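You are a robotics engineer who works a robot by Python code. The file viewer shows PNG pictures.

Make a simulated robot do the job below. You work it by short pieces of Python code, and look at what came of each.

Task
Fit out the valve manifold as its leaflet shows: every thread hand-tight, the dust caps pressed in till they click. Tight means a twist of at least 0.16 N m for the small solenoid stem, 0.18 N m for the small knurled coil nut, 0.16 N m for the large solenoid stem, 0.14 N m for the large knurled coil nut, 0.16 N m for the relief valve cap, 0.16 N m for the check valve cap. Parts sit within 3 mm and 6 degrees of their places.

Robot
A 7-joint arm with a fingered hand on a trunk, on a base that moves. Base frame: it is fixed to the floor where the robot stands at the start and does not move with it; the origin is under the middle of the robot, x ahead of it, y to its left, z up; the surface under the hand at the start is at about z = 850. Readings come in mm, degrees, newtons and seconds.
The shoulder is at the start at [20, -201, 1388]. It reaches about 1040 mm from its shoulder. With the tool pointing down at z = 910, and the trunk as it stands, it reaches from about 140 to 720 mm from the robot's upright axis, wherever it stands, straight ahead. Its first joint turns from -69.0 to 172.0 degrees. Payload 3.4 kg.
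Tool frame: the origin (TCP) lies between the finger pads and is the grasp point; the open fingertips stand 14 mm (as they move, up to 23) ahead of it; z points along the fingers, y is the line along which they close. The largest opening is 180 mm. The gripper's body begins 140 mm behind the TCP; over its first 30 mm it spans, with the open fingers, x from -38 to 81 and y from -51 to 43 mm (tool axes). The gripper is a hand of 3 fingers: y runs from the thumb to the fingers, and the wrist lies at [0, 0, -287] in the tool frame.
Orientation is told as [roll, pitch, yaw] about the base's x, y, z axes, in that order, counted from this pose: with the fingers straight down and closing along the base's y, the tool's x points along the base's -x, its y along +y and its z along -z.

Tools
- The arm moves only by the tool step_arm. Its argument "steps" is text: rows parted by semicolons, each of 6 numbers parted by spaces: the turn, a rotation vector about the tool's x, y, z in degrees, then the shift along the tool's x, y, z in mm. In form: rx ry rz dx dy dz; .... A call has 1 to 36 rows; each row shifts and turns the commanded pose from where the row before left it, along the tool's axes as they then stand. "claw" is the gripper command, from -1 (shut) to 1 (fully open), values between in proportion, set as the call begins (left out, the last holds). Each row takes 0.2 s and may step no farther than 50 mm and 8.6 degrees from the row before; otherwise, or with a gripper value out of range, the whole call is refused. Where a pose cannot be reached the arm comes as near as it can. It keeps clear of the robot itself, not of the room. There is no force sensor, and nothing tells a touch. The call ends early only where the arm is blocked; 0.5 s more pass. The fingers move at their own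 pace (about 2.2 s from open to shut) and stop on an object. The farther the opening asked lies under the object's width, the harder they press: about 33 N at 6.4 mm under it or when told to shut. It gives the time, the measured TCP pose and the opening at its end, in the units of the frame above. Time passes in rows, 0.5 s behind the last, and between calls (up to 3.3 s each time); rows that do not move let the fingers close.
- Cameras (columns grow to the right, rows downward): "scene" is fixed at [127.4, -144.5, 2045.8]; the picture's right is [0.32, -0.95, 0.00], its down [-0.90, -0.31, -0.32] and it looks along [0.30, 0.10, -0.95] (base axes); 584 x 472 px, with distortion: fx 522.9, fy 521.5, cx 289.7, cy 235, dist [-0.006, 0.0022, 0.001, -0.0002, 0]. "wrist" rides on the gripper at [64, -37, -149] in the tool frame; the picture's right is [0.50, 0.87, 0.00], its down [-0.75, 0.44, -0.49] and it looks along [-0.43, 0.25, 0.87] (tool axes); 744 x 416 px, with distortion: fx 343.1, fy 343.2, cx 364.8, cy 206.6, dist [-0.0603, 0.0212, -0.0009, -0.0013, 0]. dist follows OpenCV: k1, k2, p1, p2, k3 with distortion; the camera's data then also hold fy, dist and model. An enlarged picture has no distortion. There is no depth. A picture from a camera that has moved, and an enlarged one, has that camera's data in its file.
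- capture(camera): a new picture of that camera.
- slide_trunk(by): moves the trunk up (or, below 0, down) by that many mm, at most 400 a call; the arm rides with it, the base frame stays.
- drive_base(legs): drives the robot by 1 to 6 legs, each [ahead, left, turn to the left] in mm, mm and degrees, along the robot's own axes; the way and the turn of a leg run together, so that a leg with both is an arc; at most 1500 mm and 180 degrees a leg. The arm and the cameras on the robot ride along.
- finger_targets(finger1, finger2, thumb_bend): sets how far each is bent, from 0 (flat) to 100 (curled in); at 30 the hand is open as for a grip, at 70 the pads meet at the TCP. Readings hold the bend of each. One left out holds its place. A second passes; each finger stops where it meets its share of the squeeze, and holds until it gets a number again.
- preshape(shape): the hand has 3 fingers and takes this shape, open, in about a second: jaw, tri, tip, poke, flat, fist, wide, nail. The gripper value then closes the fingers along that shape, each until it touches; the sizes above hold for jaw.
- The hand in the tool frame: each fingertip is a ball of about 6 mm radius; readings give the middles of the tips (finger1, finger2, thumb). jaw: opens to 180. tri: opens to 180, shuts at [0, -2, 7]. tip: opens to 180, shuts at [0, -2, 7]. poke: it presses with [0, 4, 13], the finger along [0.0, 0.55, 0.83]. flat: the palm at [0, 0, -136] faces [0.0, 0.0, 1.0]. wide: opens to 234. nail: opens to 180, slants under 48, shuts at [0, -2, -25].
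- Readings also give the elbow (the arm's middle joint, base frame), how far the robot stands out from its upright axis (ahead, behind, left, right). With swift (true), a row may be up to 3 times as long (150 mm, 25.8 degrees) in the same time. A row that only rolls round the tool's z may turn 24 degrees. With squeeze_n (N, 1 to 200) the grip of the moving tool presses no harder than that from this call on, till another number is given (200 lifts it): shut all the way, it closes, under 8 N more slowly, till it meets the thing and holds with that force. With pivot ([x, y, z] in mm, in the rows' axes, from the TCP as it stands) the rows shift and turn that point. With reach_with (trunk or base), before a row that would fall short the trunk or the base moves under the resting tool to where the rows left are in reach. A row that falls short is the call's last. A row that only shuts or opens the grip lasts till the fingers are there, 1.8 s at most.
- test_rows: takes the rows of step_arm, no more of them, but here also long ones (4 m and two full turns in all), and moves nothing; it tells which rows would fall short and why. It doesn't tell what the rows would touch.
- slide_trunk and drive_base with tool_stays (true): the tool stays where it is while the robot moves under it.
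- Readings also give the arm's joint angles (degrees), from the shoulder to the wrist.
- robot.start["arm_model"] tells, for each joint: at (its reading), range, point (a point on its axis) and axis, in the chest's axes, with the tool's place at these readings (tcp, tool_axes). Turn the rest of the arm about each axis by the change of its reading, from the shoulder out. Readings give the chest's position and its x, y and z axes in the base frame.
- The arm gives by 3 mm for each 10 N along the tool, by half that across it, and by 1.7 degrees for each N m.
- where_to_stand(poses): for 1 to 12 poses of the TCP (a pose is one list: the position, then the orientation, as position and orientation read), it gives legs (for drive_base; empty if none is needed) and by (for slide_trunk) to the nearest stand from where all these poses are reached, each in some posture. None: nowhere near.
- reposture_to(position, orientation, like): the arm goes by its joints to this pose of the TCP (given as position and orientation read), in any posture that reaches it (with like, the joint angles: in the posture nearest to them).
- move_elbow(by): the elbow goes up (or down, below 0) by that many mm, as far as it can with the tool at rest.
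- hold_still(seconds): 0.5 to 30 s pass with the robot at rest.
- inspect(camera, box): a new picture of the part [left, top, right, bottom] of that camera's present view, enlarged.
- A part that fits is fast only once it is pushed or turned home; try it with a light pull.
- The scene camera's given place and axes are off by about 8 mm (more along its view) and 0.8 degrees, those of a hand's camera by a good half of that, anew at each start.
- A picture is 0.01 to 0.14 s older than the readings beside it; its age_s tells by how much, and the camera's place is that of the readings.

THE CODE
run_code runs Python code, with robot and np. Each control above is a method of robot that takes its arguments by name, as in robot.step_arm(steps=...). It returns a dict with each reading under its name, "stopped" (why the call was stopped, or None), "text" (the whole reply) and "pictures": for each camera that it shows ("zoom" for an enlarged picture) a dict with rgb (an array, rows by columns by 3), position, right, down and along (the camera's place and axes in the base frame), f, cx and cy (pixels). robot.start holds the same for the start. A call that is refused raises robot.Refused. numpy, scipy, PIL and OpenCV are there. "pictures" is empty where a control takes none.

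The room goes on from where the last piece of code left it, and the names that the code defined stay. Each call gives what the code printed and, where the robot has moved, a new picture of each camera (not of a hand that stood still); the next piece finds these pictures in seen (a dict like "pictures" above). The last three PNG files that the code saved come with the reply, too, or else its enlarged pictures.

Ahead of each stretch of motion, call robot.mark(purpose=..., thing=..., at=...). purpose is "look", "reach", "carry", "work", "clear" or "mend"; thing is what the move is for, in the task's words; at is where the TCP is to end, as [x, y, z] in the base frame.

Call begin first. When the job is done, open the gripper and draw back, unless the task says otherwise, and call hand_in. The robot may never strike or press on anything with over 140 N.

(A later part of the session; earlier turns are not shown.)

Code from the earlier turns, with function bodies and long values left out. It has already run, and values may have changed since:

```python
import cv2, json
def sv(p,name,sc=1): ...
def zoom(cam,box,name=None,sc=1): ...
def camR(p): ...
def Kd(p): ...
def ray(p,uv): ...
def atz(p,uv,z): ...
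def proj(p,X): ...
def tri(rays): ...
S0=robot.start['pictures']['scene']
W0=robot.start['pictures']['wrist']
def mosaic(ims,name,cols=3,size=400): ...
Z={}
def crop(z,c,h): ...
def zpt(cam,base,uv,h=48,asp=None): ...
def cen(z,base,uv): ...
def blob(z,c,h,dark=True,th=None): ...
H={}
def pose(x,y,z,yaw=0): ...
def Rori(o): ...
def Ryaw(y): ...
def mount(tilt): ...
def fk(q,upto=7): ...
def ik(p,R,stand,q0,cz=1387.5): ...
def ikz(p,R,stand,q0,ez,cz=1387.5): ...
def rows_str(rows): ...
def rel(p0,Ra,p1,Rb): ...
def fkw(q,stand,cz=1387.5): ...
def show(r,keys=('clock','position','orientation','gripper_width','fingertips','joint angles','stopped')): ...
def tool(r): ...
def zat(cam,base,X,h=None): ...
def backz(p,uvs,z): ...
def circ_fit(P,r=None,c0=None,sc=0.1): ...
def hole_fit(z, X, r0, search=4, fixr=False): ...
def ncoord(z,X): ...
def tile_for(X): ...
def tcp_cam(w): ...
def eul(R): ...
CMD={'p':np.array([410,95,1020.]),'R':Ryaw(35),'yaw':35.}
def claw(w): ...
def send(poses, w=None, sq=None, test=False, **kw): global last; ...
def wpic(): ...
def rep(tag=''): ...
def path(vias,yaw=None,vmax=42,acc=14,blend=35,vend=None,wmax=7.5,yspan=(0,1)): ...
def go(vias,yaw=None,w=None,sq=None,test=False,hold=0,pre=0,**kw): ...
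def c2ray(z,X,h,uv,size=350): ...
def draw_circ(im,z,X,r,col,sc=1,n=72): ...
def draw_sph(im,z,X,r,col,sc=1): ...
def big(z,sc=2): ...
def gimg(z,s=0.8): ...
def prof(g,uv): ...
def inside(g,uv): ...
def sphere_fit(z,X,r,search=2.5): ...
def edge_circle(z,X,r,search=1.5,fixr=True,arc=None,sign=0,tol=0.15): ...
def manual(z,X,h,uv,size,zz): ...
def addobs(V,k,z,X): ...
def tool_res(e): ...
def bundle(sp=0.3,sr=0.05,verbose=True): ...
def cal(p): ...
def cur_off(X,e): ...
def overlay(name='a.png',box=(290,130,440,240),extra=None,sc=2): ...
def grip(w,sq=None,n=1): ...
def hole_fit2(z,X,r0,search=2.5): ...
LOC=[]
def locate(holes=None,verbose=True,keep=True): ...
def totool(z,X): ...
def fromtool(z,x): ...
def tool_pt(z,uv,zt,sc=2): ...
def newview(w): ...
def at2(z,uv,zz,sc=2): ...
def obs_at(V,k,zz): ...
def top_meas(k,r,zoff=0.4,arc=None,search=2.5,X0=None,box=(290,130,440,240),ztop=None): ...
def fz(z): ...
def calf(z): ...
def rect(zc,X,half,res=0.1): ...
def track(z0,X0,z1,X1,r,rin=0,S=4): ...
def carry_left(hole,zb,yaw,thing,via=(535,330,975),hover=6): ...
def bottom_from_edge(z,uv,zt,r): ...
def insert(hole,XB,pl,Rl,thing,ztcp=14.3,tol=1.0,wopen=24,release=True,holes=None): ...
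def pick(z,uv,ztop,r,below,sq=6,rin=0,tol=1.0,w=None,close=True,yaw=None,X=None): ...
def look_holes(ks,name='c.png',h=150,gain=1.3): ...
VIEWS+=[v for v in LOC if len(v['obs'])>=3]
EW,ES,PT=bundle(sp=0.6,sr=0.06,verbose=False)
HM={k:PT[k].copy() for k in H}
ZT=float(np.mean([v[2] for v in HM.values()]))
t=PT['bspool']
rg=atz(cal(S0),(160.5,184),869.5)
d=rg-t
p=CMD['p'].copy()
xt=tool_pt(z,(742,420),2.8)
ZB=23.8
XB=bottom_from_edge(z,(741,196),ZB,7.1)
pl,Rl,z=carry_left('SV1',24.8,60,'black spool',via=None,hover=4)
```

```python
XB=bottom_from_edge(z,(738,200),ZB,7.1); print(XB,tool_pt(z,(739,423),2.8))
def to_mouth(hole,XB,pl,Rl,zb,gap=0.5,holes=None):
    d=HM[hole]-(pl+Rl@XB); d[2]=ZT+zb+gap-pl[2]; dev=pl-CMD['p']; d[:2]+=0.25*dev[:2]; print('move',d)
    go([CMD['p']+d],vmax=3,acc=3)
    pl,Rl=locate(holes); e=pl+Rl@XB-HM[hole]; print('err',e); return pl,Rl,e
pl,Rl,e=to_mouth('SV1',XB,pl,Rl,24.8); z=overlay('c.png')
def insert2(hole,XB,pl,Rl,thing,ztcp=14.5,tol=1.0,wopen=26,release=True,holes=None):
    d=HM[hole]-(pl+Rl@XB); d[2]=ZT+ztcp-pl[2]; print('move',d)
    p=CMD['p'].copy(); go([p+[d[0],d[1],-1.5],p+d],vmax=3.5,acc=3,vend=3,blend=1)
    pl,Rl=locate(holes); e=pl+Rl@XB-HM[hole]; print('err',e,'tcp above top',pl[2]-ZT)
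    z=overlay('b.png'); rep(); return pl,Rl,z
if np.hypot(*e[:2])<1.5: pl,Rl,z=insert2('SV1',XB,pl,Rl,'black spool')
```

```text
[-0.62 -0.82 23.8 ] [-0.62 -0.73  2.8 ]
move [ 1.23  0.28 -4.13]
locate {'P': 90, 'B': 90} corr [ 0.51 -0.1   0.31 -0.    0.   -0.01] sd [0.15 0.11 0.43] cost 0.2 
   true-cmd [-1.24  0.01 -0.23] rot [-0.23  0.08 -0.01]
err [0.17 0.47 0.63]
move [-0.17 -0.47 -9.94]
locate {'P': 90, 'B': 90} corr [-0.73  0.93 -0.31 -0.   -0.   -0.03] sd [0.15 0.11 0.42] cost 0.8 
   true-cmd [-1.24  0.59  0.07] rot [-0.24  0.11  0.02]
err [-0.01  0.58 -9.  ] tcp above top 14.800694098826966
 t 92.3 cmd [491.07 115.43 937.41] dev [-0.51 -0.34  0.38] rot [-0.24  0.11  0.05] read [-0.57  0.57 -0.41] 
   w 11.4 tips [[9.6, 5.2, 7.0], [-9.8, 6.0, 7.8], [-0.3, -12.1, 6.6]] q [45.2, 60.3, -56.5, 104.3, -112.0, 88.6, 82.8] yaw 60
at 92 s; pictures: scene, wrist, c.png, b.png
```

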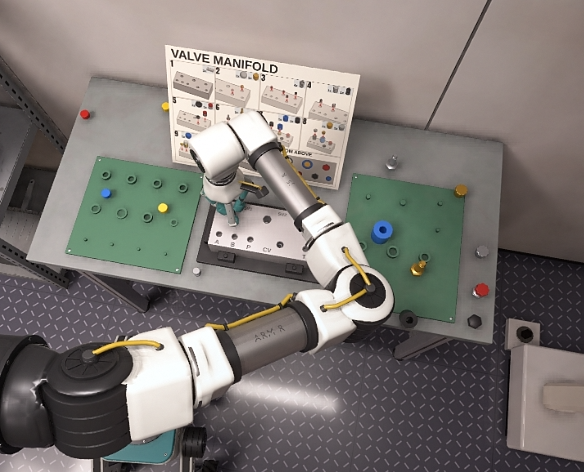

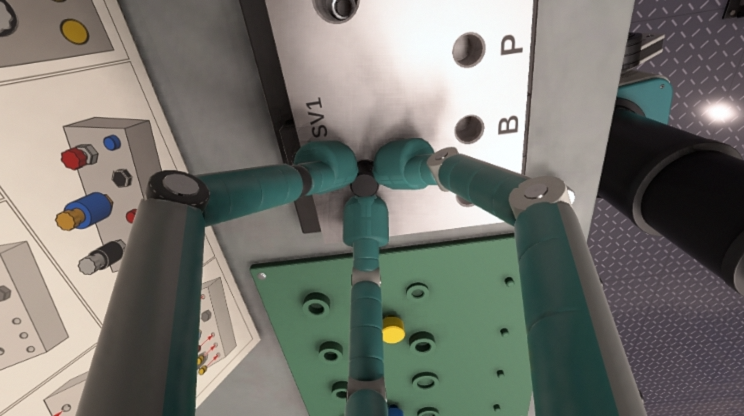

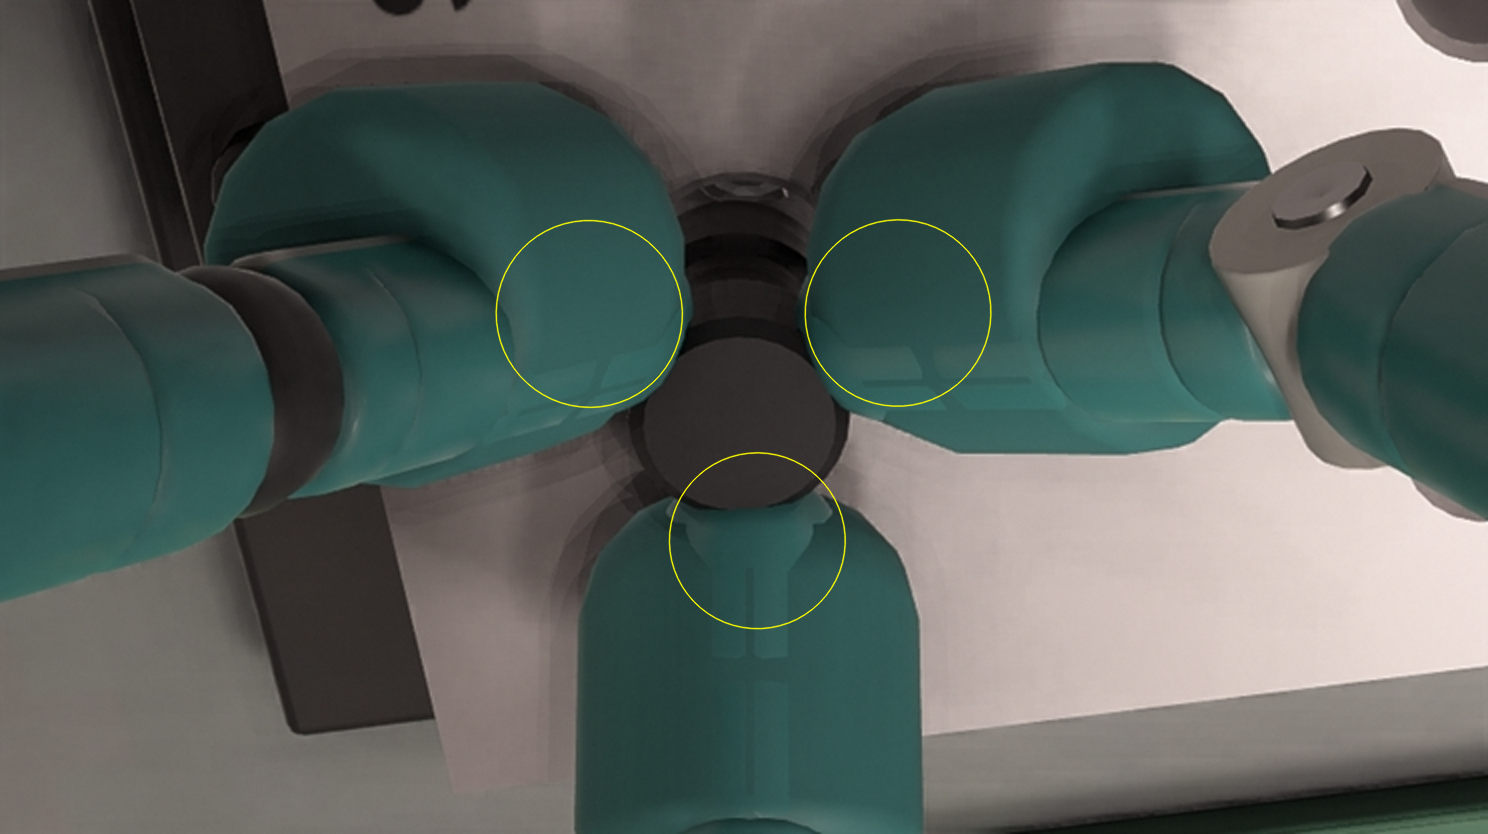

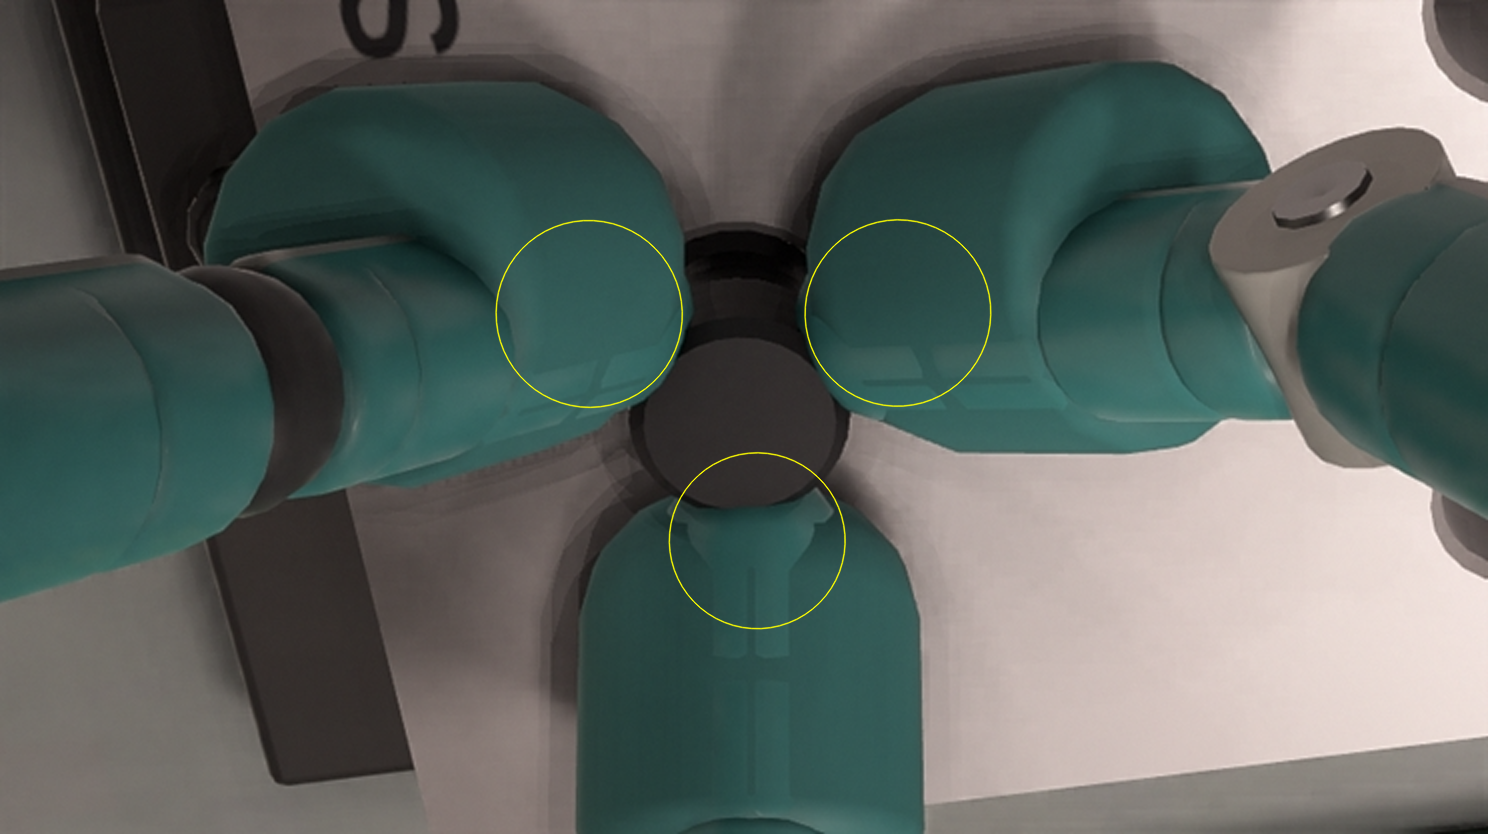

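```python
robot.mark(purpose='clear',thing='black spool',at=[float(a) for a in CMD['p']])
grip(30); z=overlay(); rep()
t=tile_for(np.array([375,150,860.])); tc=cal(t); im=big(t); sv(im,'b.png')
print(proj(tc,[347.6,156.8,872.3])*2)
TC=tc
```

```text
t 93.4 cmd [491.07 115.43 937.41] dev [-0.45 -0.07  0.41] rot [-0.21  0.08  0.06] read [-0.47  0.87 -0.31] 
   w 30.3 tips [[19.1, 10.3, 7.2], [-17.6, 10.5, 6.9], [0.1, -21.0, 6.8]] q [45.2, 60.3, -56.5, 104.4, -112.0, 88.6, 82.8] yaw 60
[851.24 251.27]
at 93 s; pictures: scene, wrist, a.png, b.png
```

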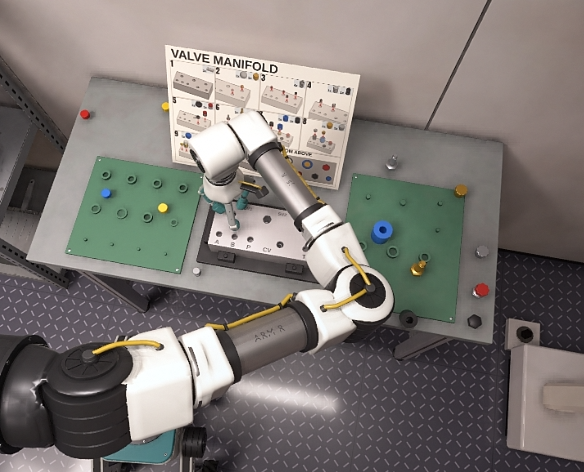

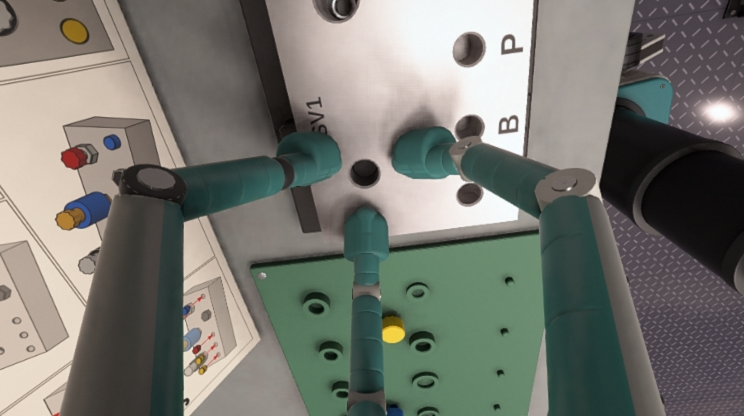

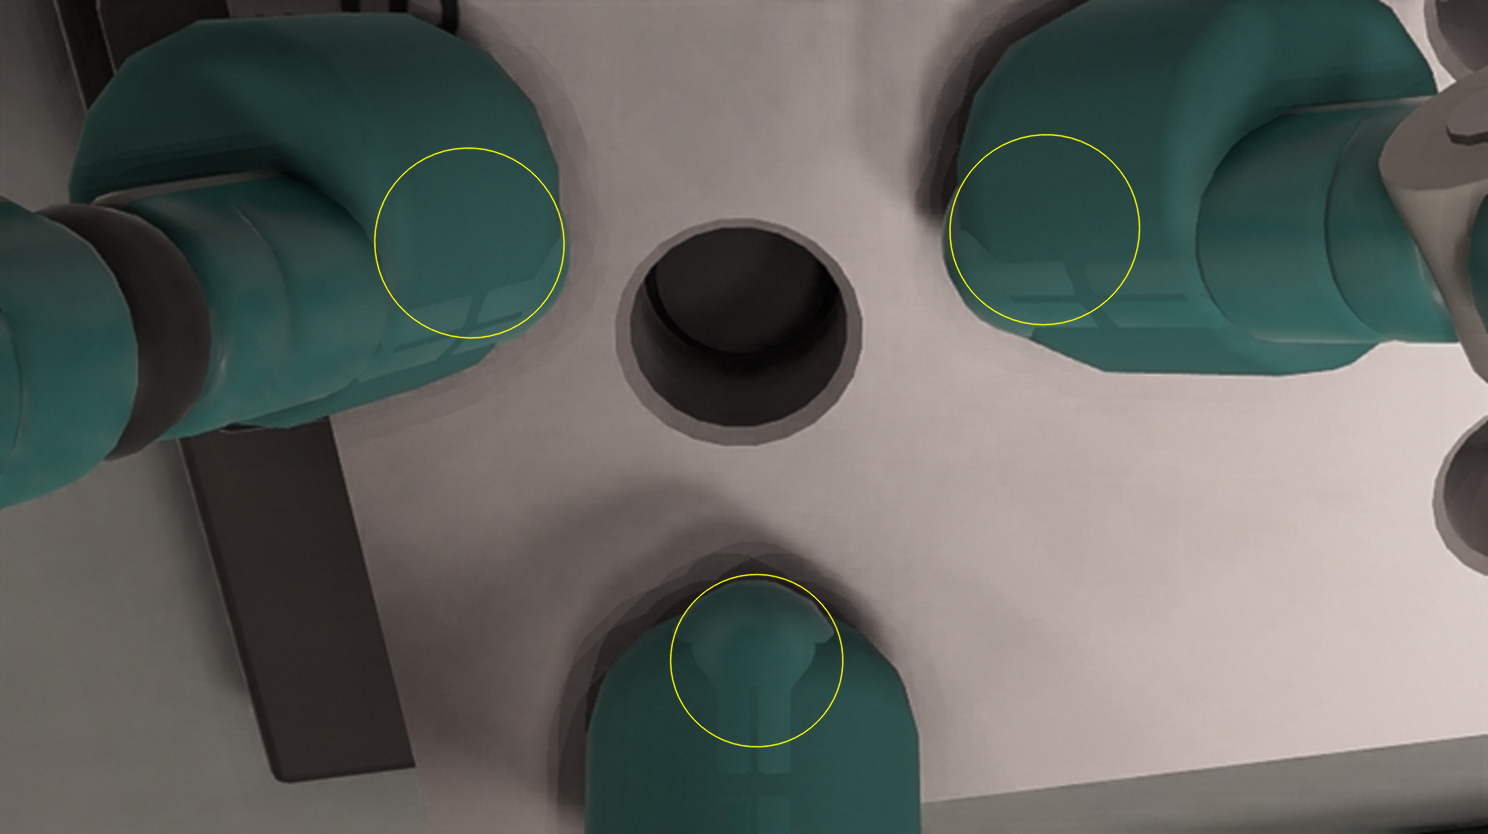

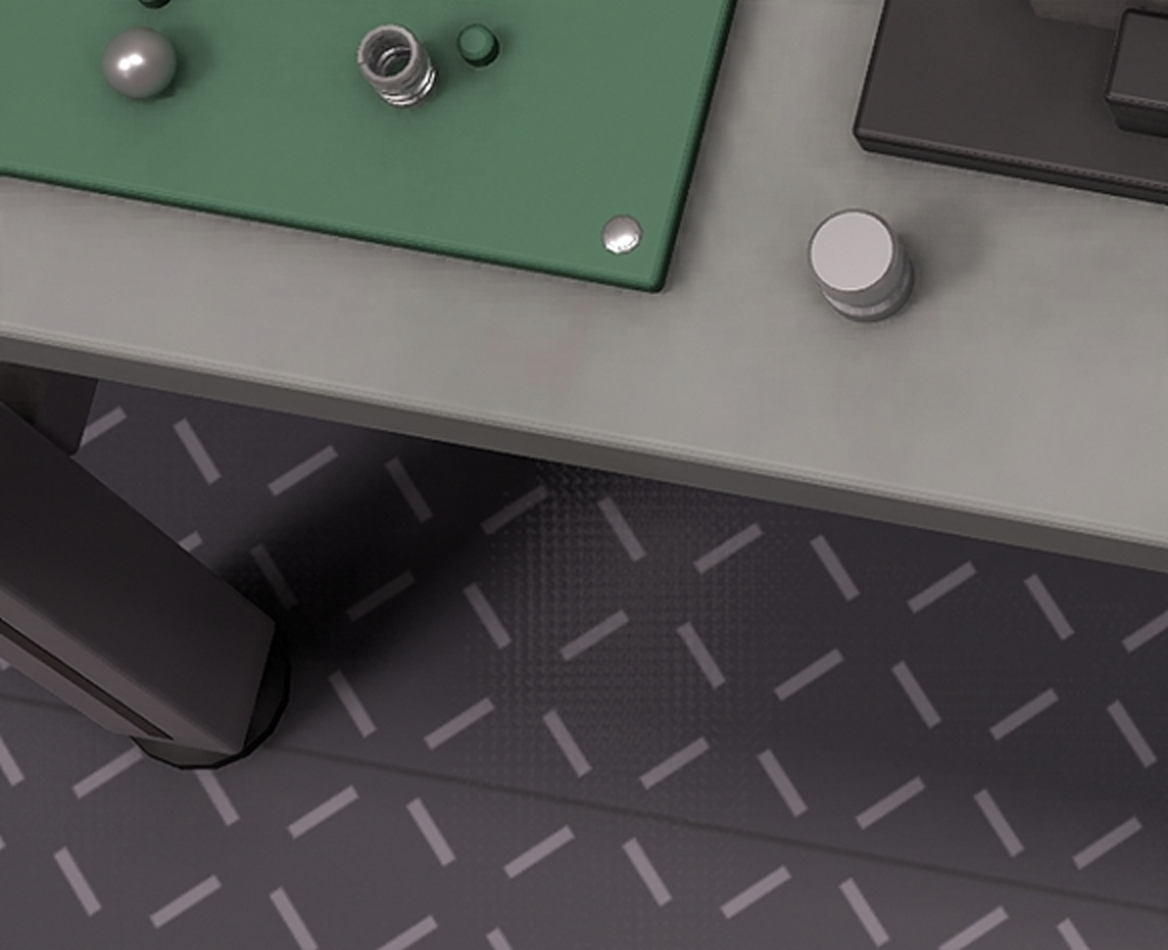

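```python
t=PT['sspool']; p=CMD['p'].copy()
robot.mark(purpose='reach',thing='steel spool',at=[float(t[0]),float(t[1]),875])
vias=[(p[0],p[1],960),(t[0],t[1],960),(t[0],t[1],896)]
go(vias,25,blend=38,acc=12,vend=7,yspan=(0,0.8))
w=rep(); z=overlay()
```

```text
t 95.9 cmd [347.56 156.8  896.  ] dev [-1.43 -1.01  0.52] rot [ 0.02 -0.01  0.04] read [-0.96 -0.5   1.7 ] 
   w 30.4 tips [[18.4, 11.2, 6.8], [-18.2, 10.4, 7.2], [0.1, -21.0, 6.8]] q [34.3, 60.1, -59.3, 124.3, -122.1, 87.9, 137.2] yaw 25
at 96 s; pictures: scene, wrist, a.png
```

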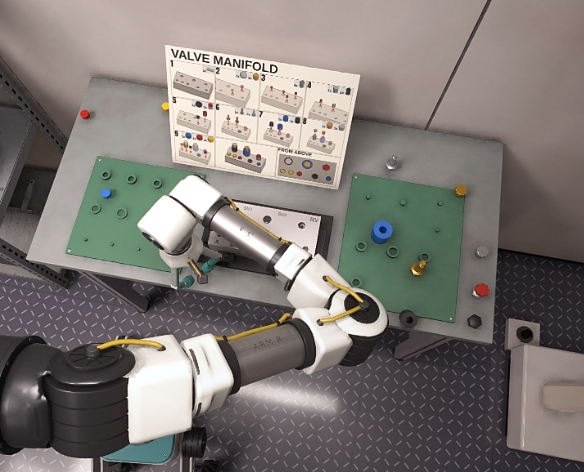

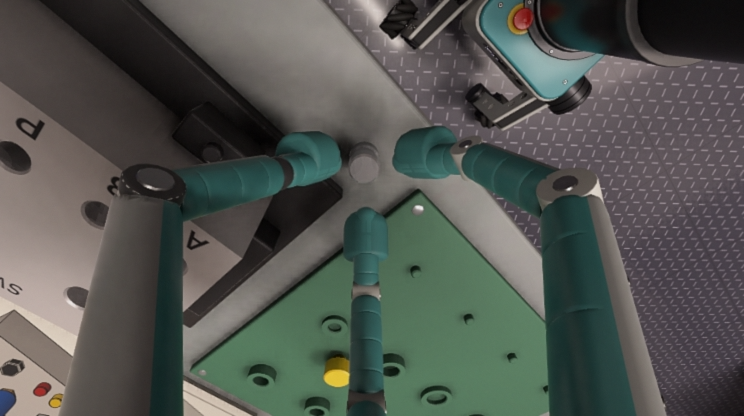

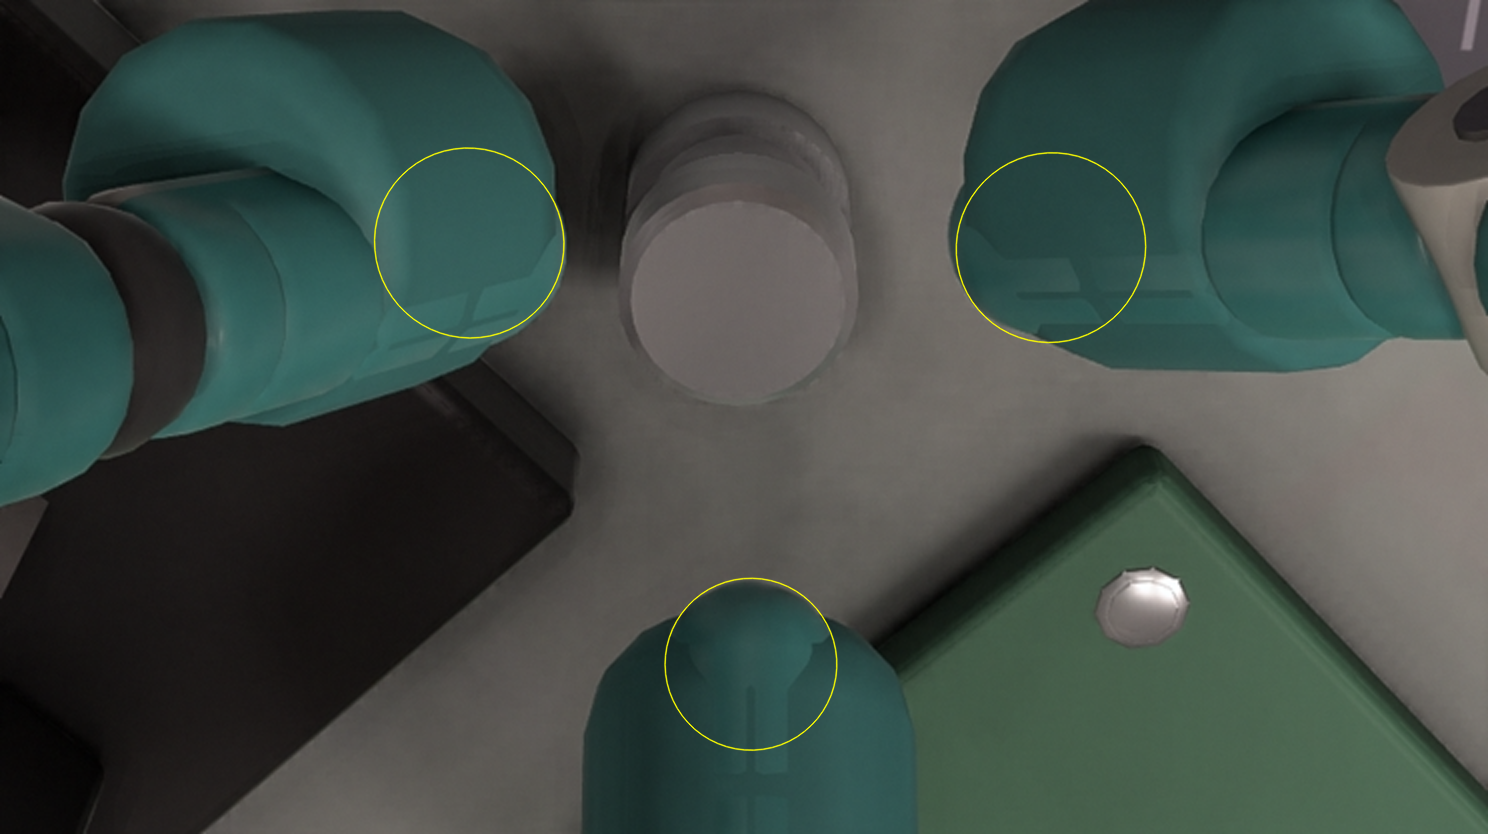

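```python
z,zt=pick(z,(738,299),872.5,8.6,4.2,sq=6,tol=1.2)
```

```text
top [347.38 155.82 872.5 ] move [  1.24   0.02 -21.44] dev [-1.43 -1.01  0.74]
offset [-0.5   0.78 -2.83] score 0.82
 t 98.5 cmd [348.23 156.42 874.93] dev [-0.92 -0.76  1.64] rot [ 0.03 -0.06  0.09] read [-0.03 -1.12 -0.73] 
   w 12.7 tips [[11.8, 7.2, 7.4], [-10.7, 7.4, 7.3], [0.3, -11.2, 6.8]] q [32.7, 59.4, -60.1, 122.1, -124.1, 85.7, 136.2] yaw 25
at 99 s; pictures: scene, wrist, b.png, a.png
```

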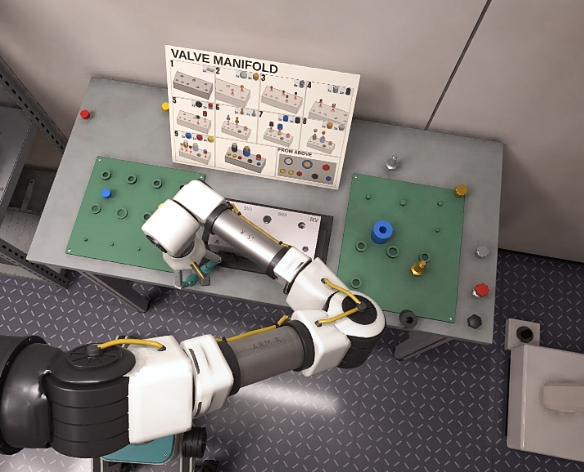

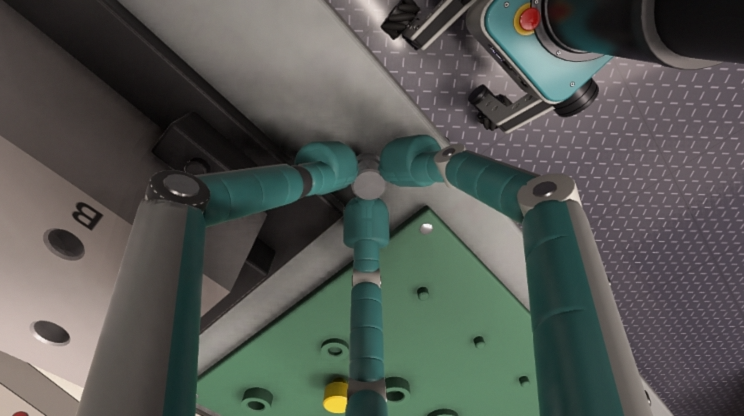

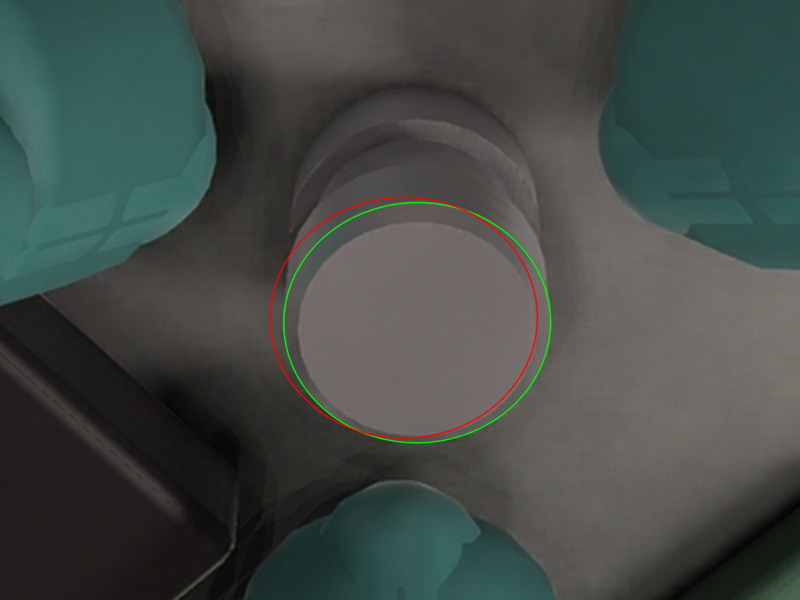

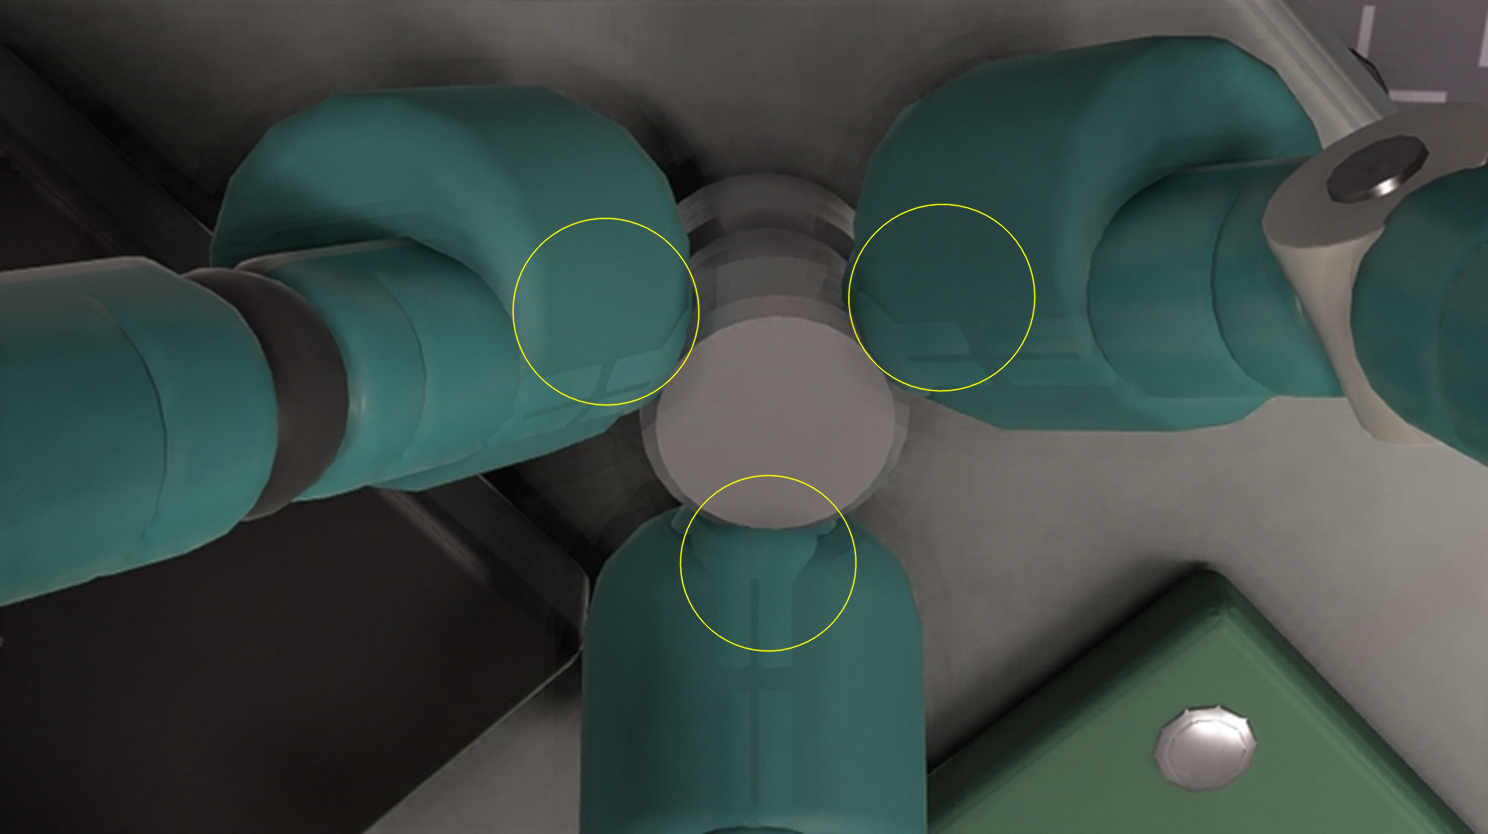

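```python
print(tool_pt(z,(767,429),2.8))
for zz_ in (22,23,24,25): print(zz_,bottom_from_edge(z,(765,187),zz_,8.6))
XB=bottom_from_edge(z,(764,173),ZB,8.6); print(XB,tool_pt(z,(776,422),2.8))
pl,Rl,z=carry_left('SV2',24.8,45,'steel spool',via=None,hover=4)
```

```text
[-0.08  1.05  2.8 ]
22 [ 0.45  0.72 22.  ]
23 [ 0.13  0.92 23.  ]
24 [-0.19  1.12 24.  ]
25 [-0.52  1.32 25.  ]
[ 0.73  0.5  23.8 ] [0.64 1.3  2.8 ]
 t 101.4 cmd [503.4   36.44 951.48] dev [ 1.2  -0.39 -0.01] rot [-0.34  0.03 -0.16] read [ 0.9  -1.04  0.82] 
   w 12.9 tips [[11.8, 7.2, 7.4], [-10.6, 7.5, 6.7], [0.3, -11.2, 6.8]] q [42.4, 69.9, -53.2, 102.5, -107.0, 84.7, 88.2] yaw 45
locate {'CV': 90, 'A': 90, 'B': 86, 'SV1': 90, 'RV': 66} corr [-1.02  0.03 -0.07  0.05 -0.01  0.1 ] sd [0.07 0.07 0.16] cost 1.3 
   true-cmd [ 0.18 -0.36 -0.09] rot [-0.29  0.01 -0.06]
at 101 s; pictures: scene, wrist, a.png
```

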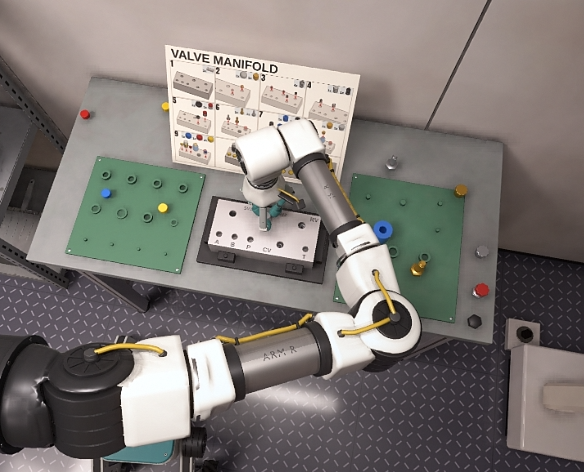

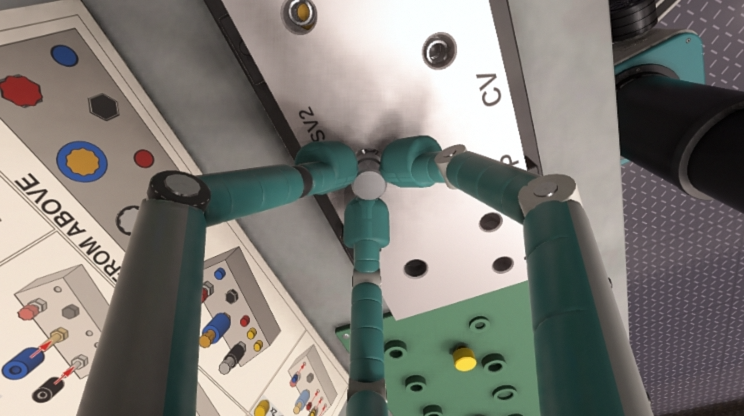

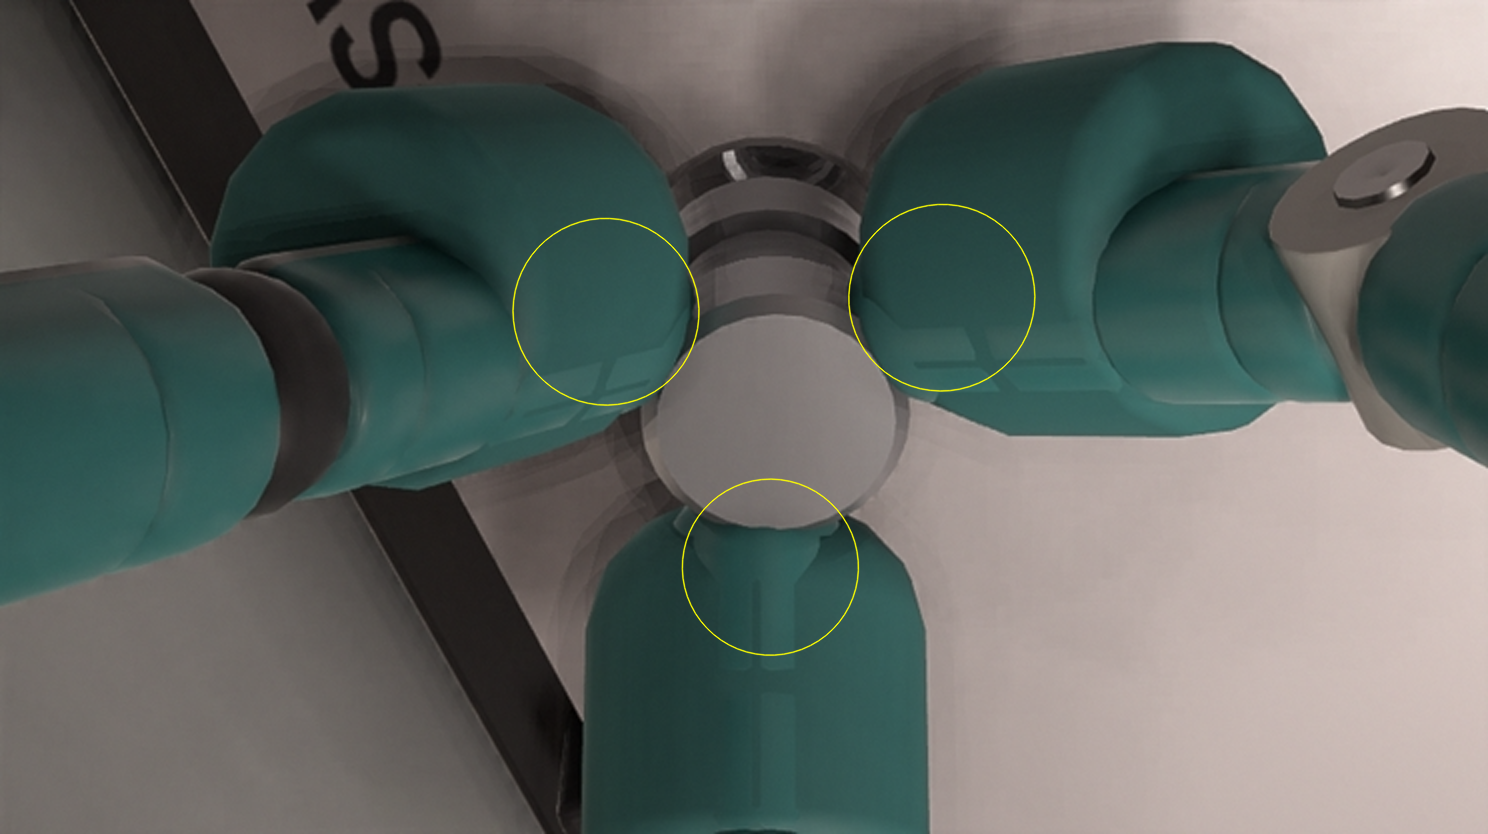

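```python
XB=bottom_from_edge(z,(771,177),ZB,8.6); print(XB,tool_pt(z,(776,421),2.8))
e=pl+Rl@XB-HM['SV2']; print(e)
pl,Rl,z=insert2('SV2',XB,pl,Rl,'steel spool')
```

```text
[ 0.71  1.08 23.8 ] [0.7  1.27 2.8 ]
[-0.23 -0.06  4.91]
move [  0.23   0.06 -14.21]
locate {'CV': 90, 'A': 90, 'B': 89, 'SV1': 89, 'RV': 59} corr [-0.56  1.2   0.69  0.05  0.    0.02] sd [0.05 0.06 0.15] cost 1.2 
   true-cmd [-0.4  -0.47  0.51] rot [-0.31 -0.08 -0.07]
err [-0.54 -0.12 -8.71] tcp above top 15.092359444649787
 t 102.8 cmd [503.62  36.5  937.27] dev [ 0.16 -1.68 -0.18] rot [-0.36 -0.08 -0.09] read [ 0.68 -0.2   1.23] 
   w 12.9 tips [[11.8, 7.2, 7.4], [-10.6, 7.5, 6.7], [0.3, -11.2, 6.8]] q [41.4, 69.4, -53.7, 101.8, -107.9, 83.3, 88.1] yaw 45
at 103 s; pictures: scene, wrist, b.png
```

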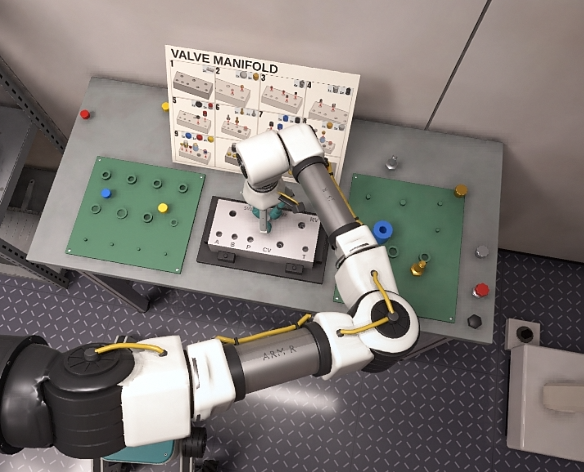

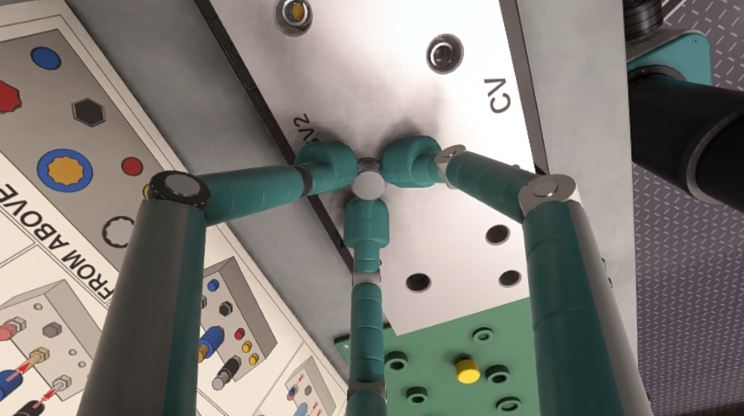

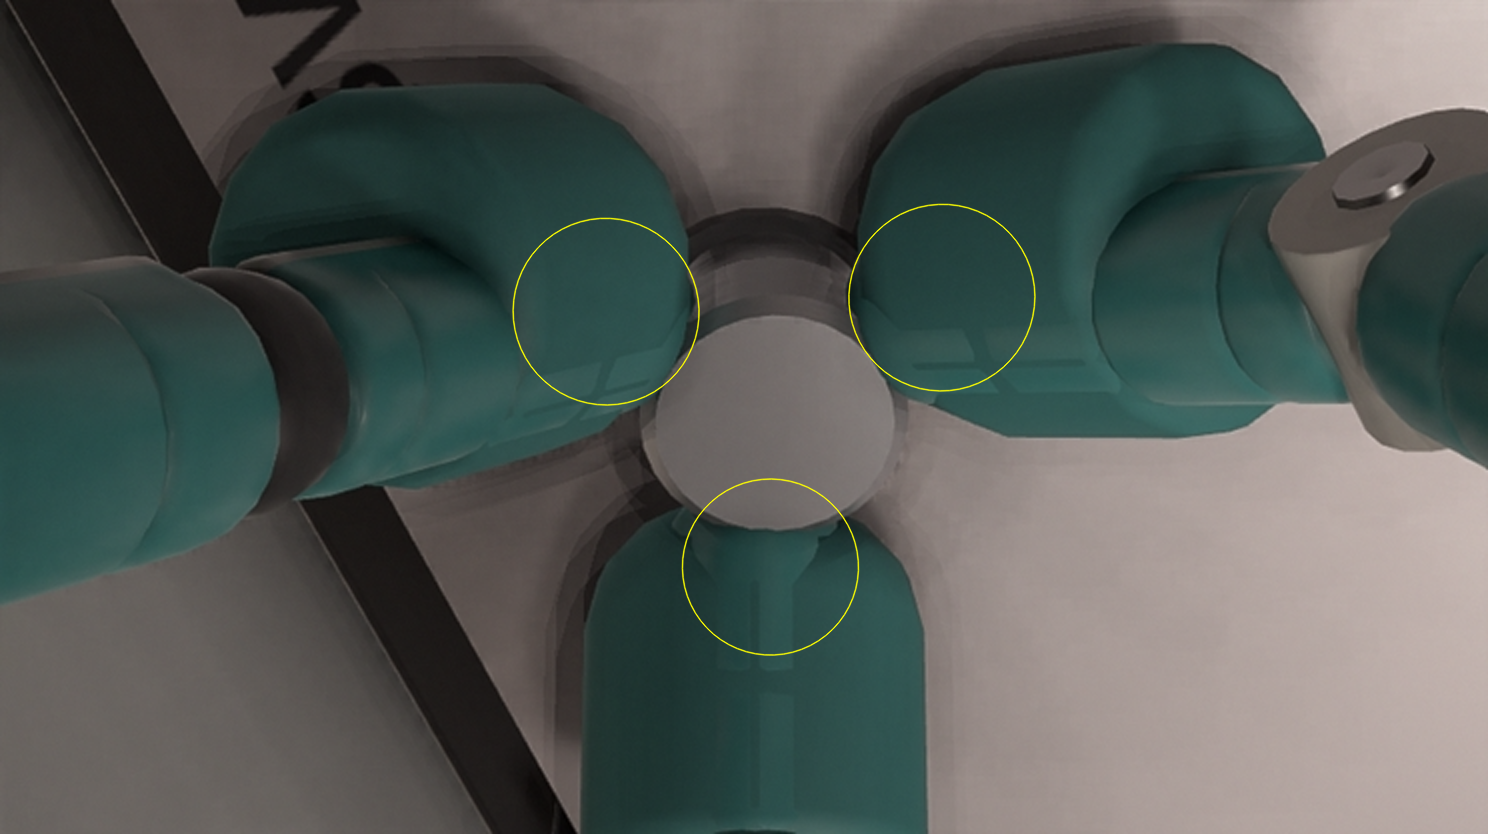

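```python
robot.mark(purpose='clear',thing='steel spool',at=[float(a) for a in CMD['p']])
grip(38); z=overlay(); rep()
Z['cv']=zat('scene',cal(S0),np.array([440,-480,865.]))
sc_=cal(S0); w0=cal(W0)
wp={'cv':(329.5,60.5),'rv':(308,112.5),'snut':(289.5,169.5),'bnut':(302,256),'sstem':(385,311),'bstem':(402.5,178.5),'bcoil':(434,229.5),'kcoil':(443,87.5)}
ims=[crop({'rgb':big(W0,8)},np.array(uv)*8+3.5,175) for uv in wp.values()]
for im in ims: cv2.drawMarker(im,(175,175),(0,255,0),cv2.MARKER_CROSS,12,1)
mosaic(ims,'b.png',4,350)
c=proj(cal(Z['cv']),[440,-480,865.]); sv(np.clip(crop(Z['cv'],c,90).astype(float)*1.8,0,255).astype(np.uint8),'c.png',700/180)
```

```text
t 104.2 cmd [503.62  36.5  937.27] dev [ 0.1  -1.78 -0.08] rot [-0.36 -0.09 -0.11] read [ 0.68 -0.3   1.33] 
   w 37.6 tips [[22.2, 13.3, 6.3], [-21.9, 13.2, 8.4], [0.2, -24.7, 7.4]] q [41.4, 69.4, -53.7, 101.8, -107.9, 83.3, 88.1] yaw 45
at 104 s; pictures: scene, wrist, a.png, b.png, c.png
```

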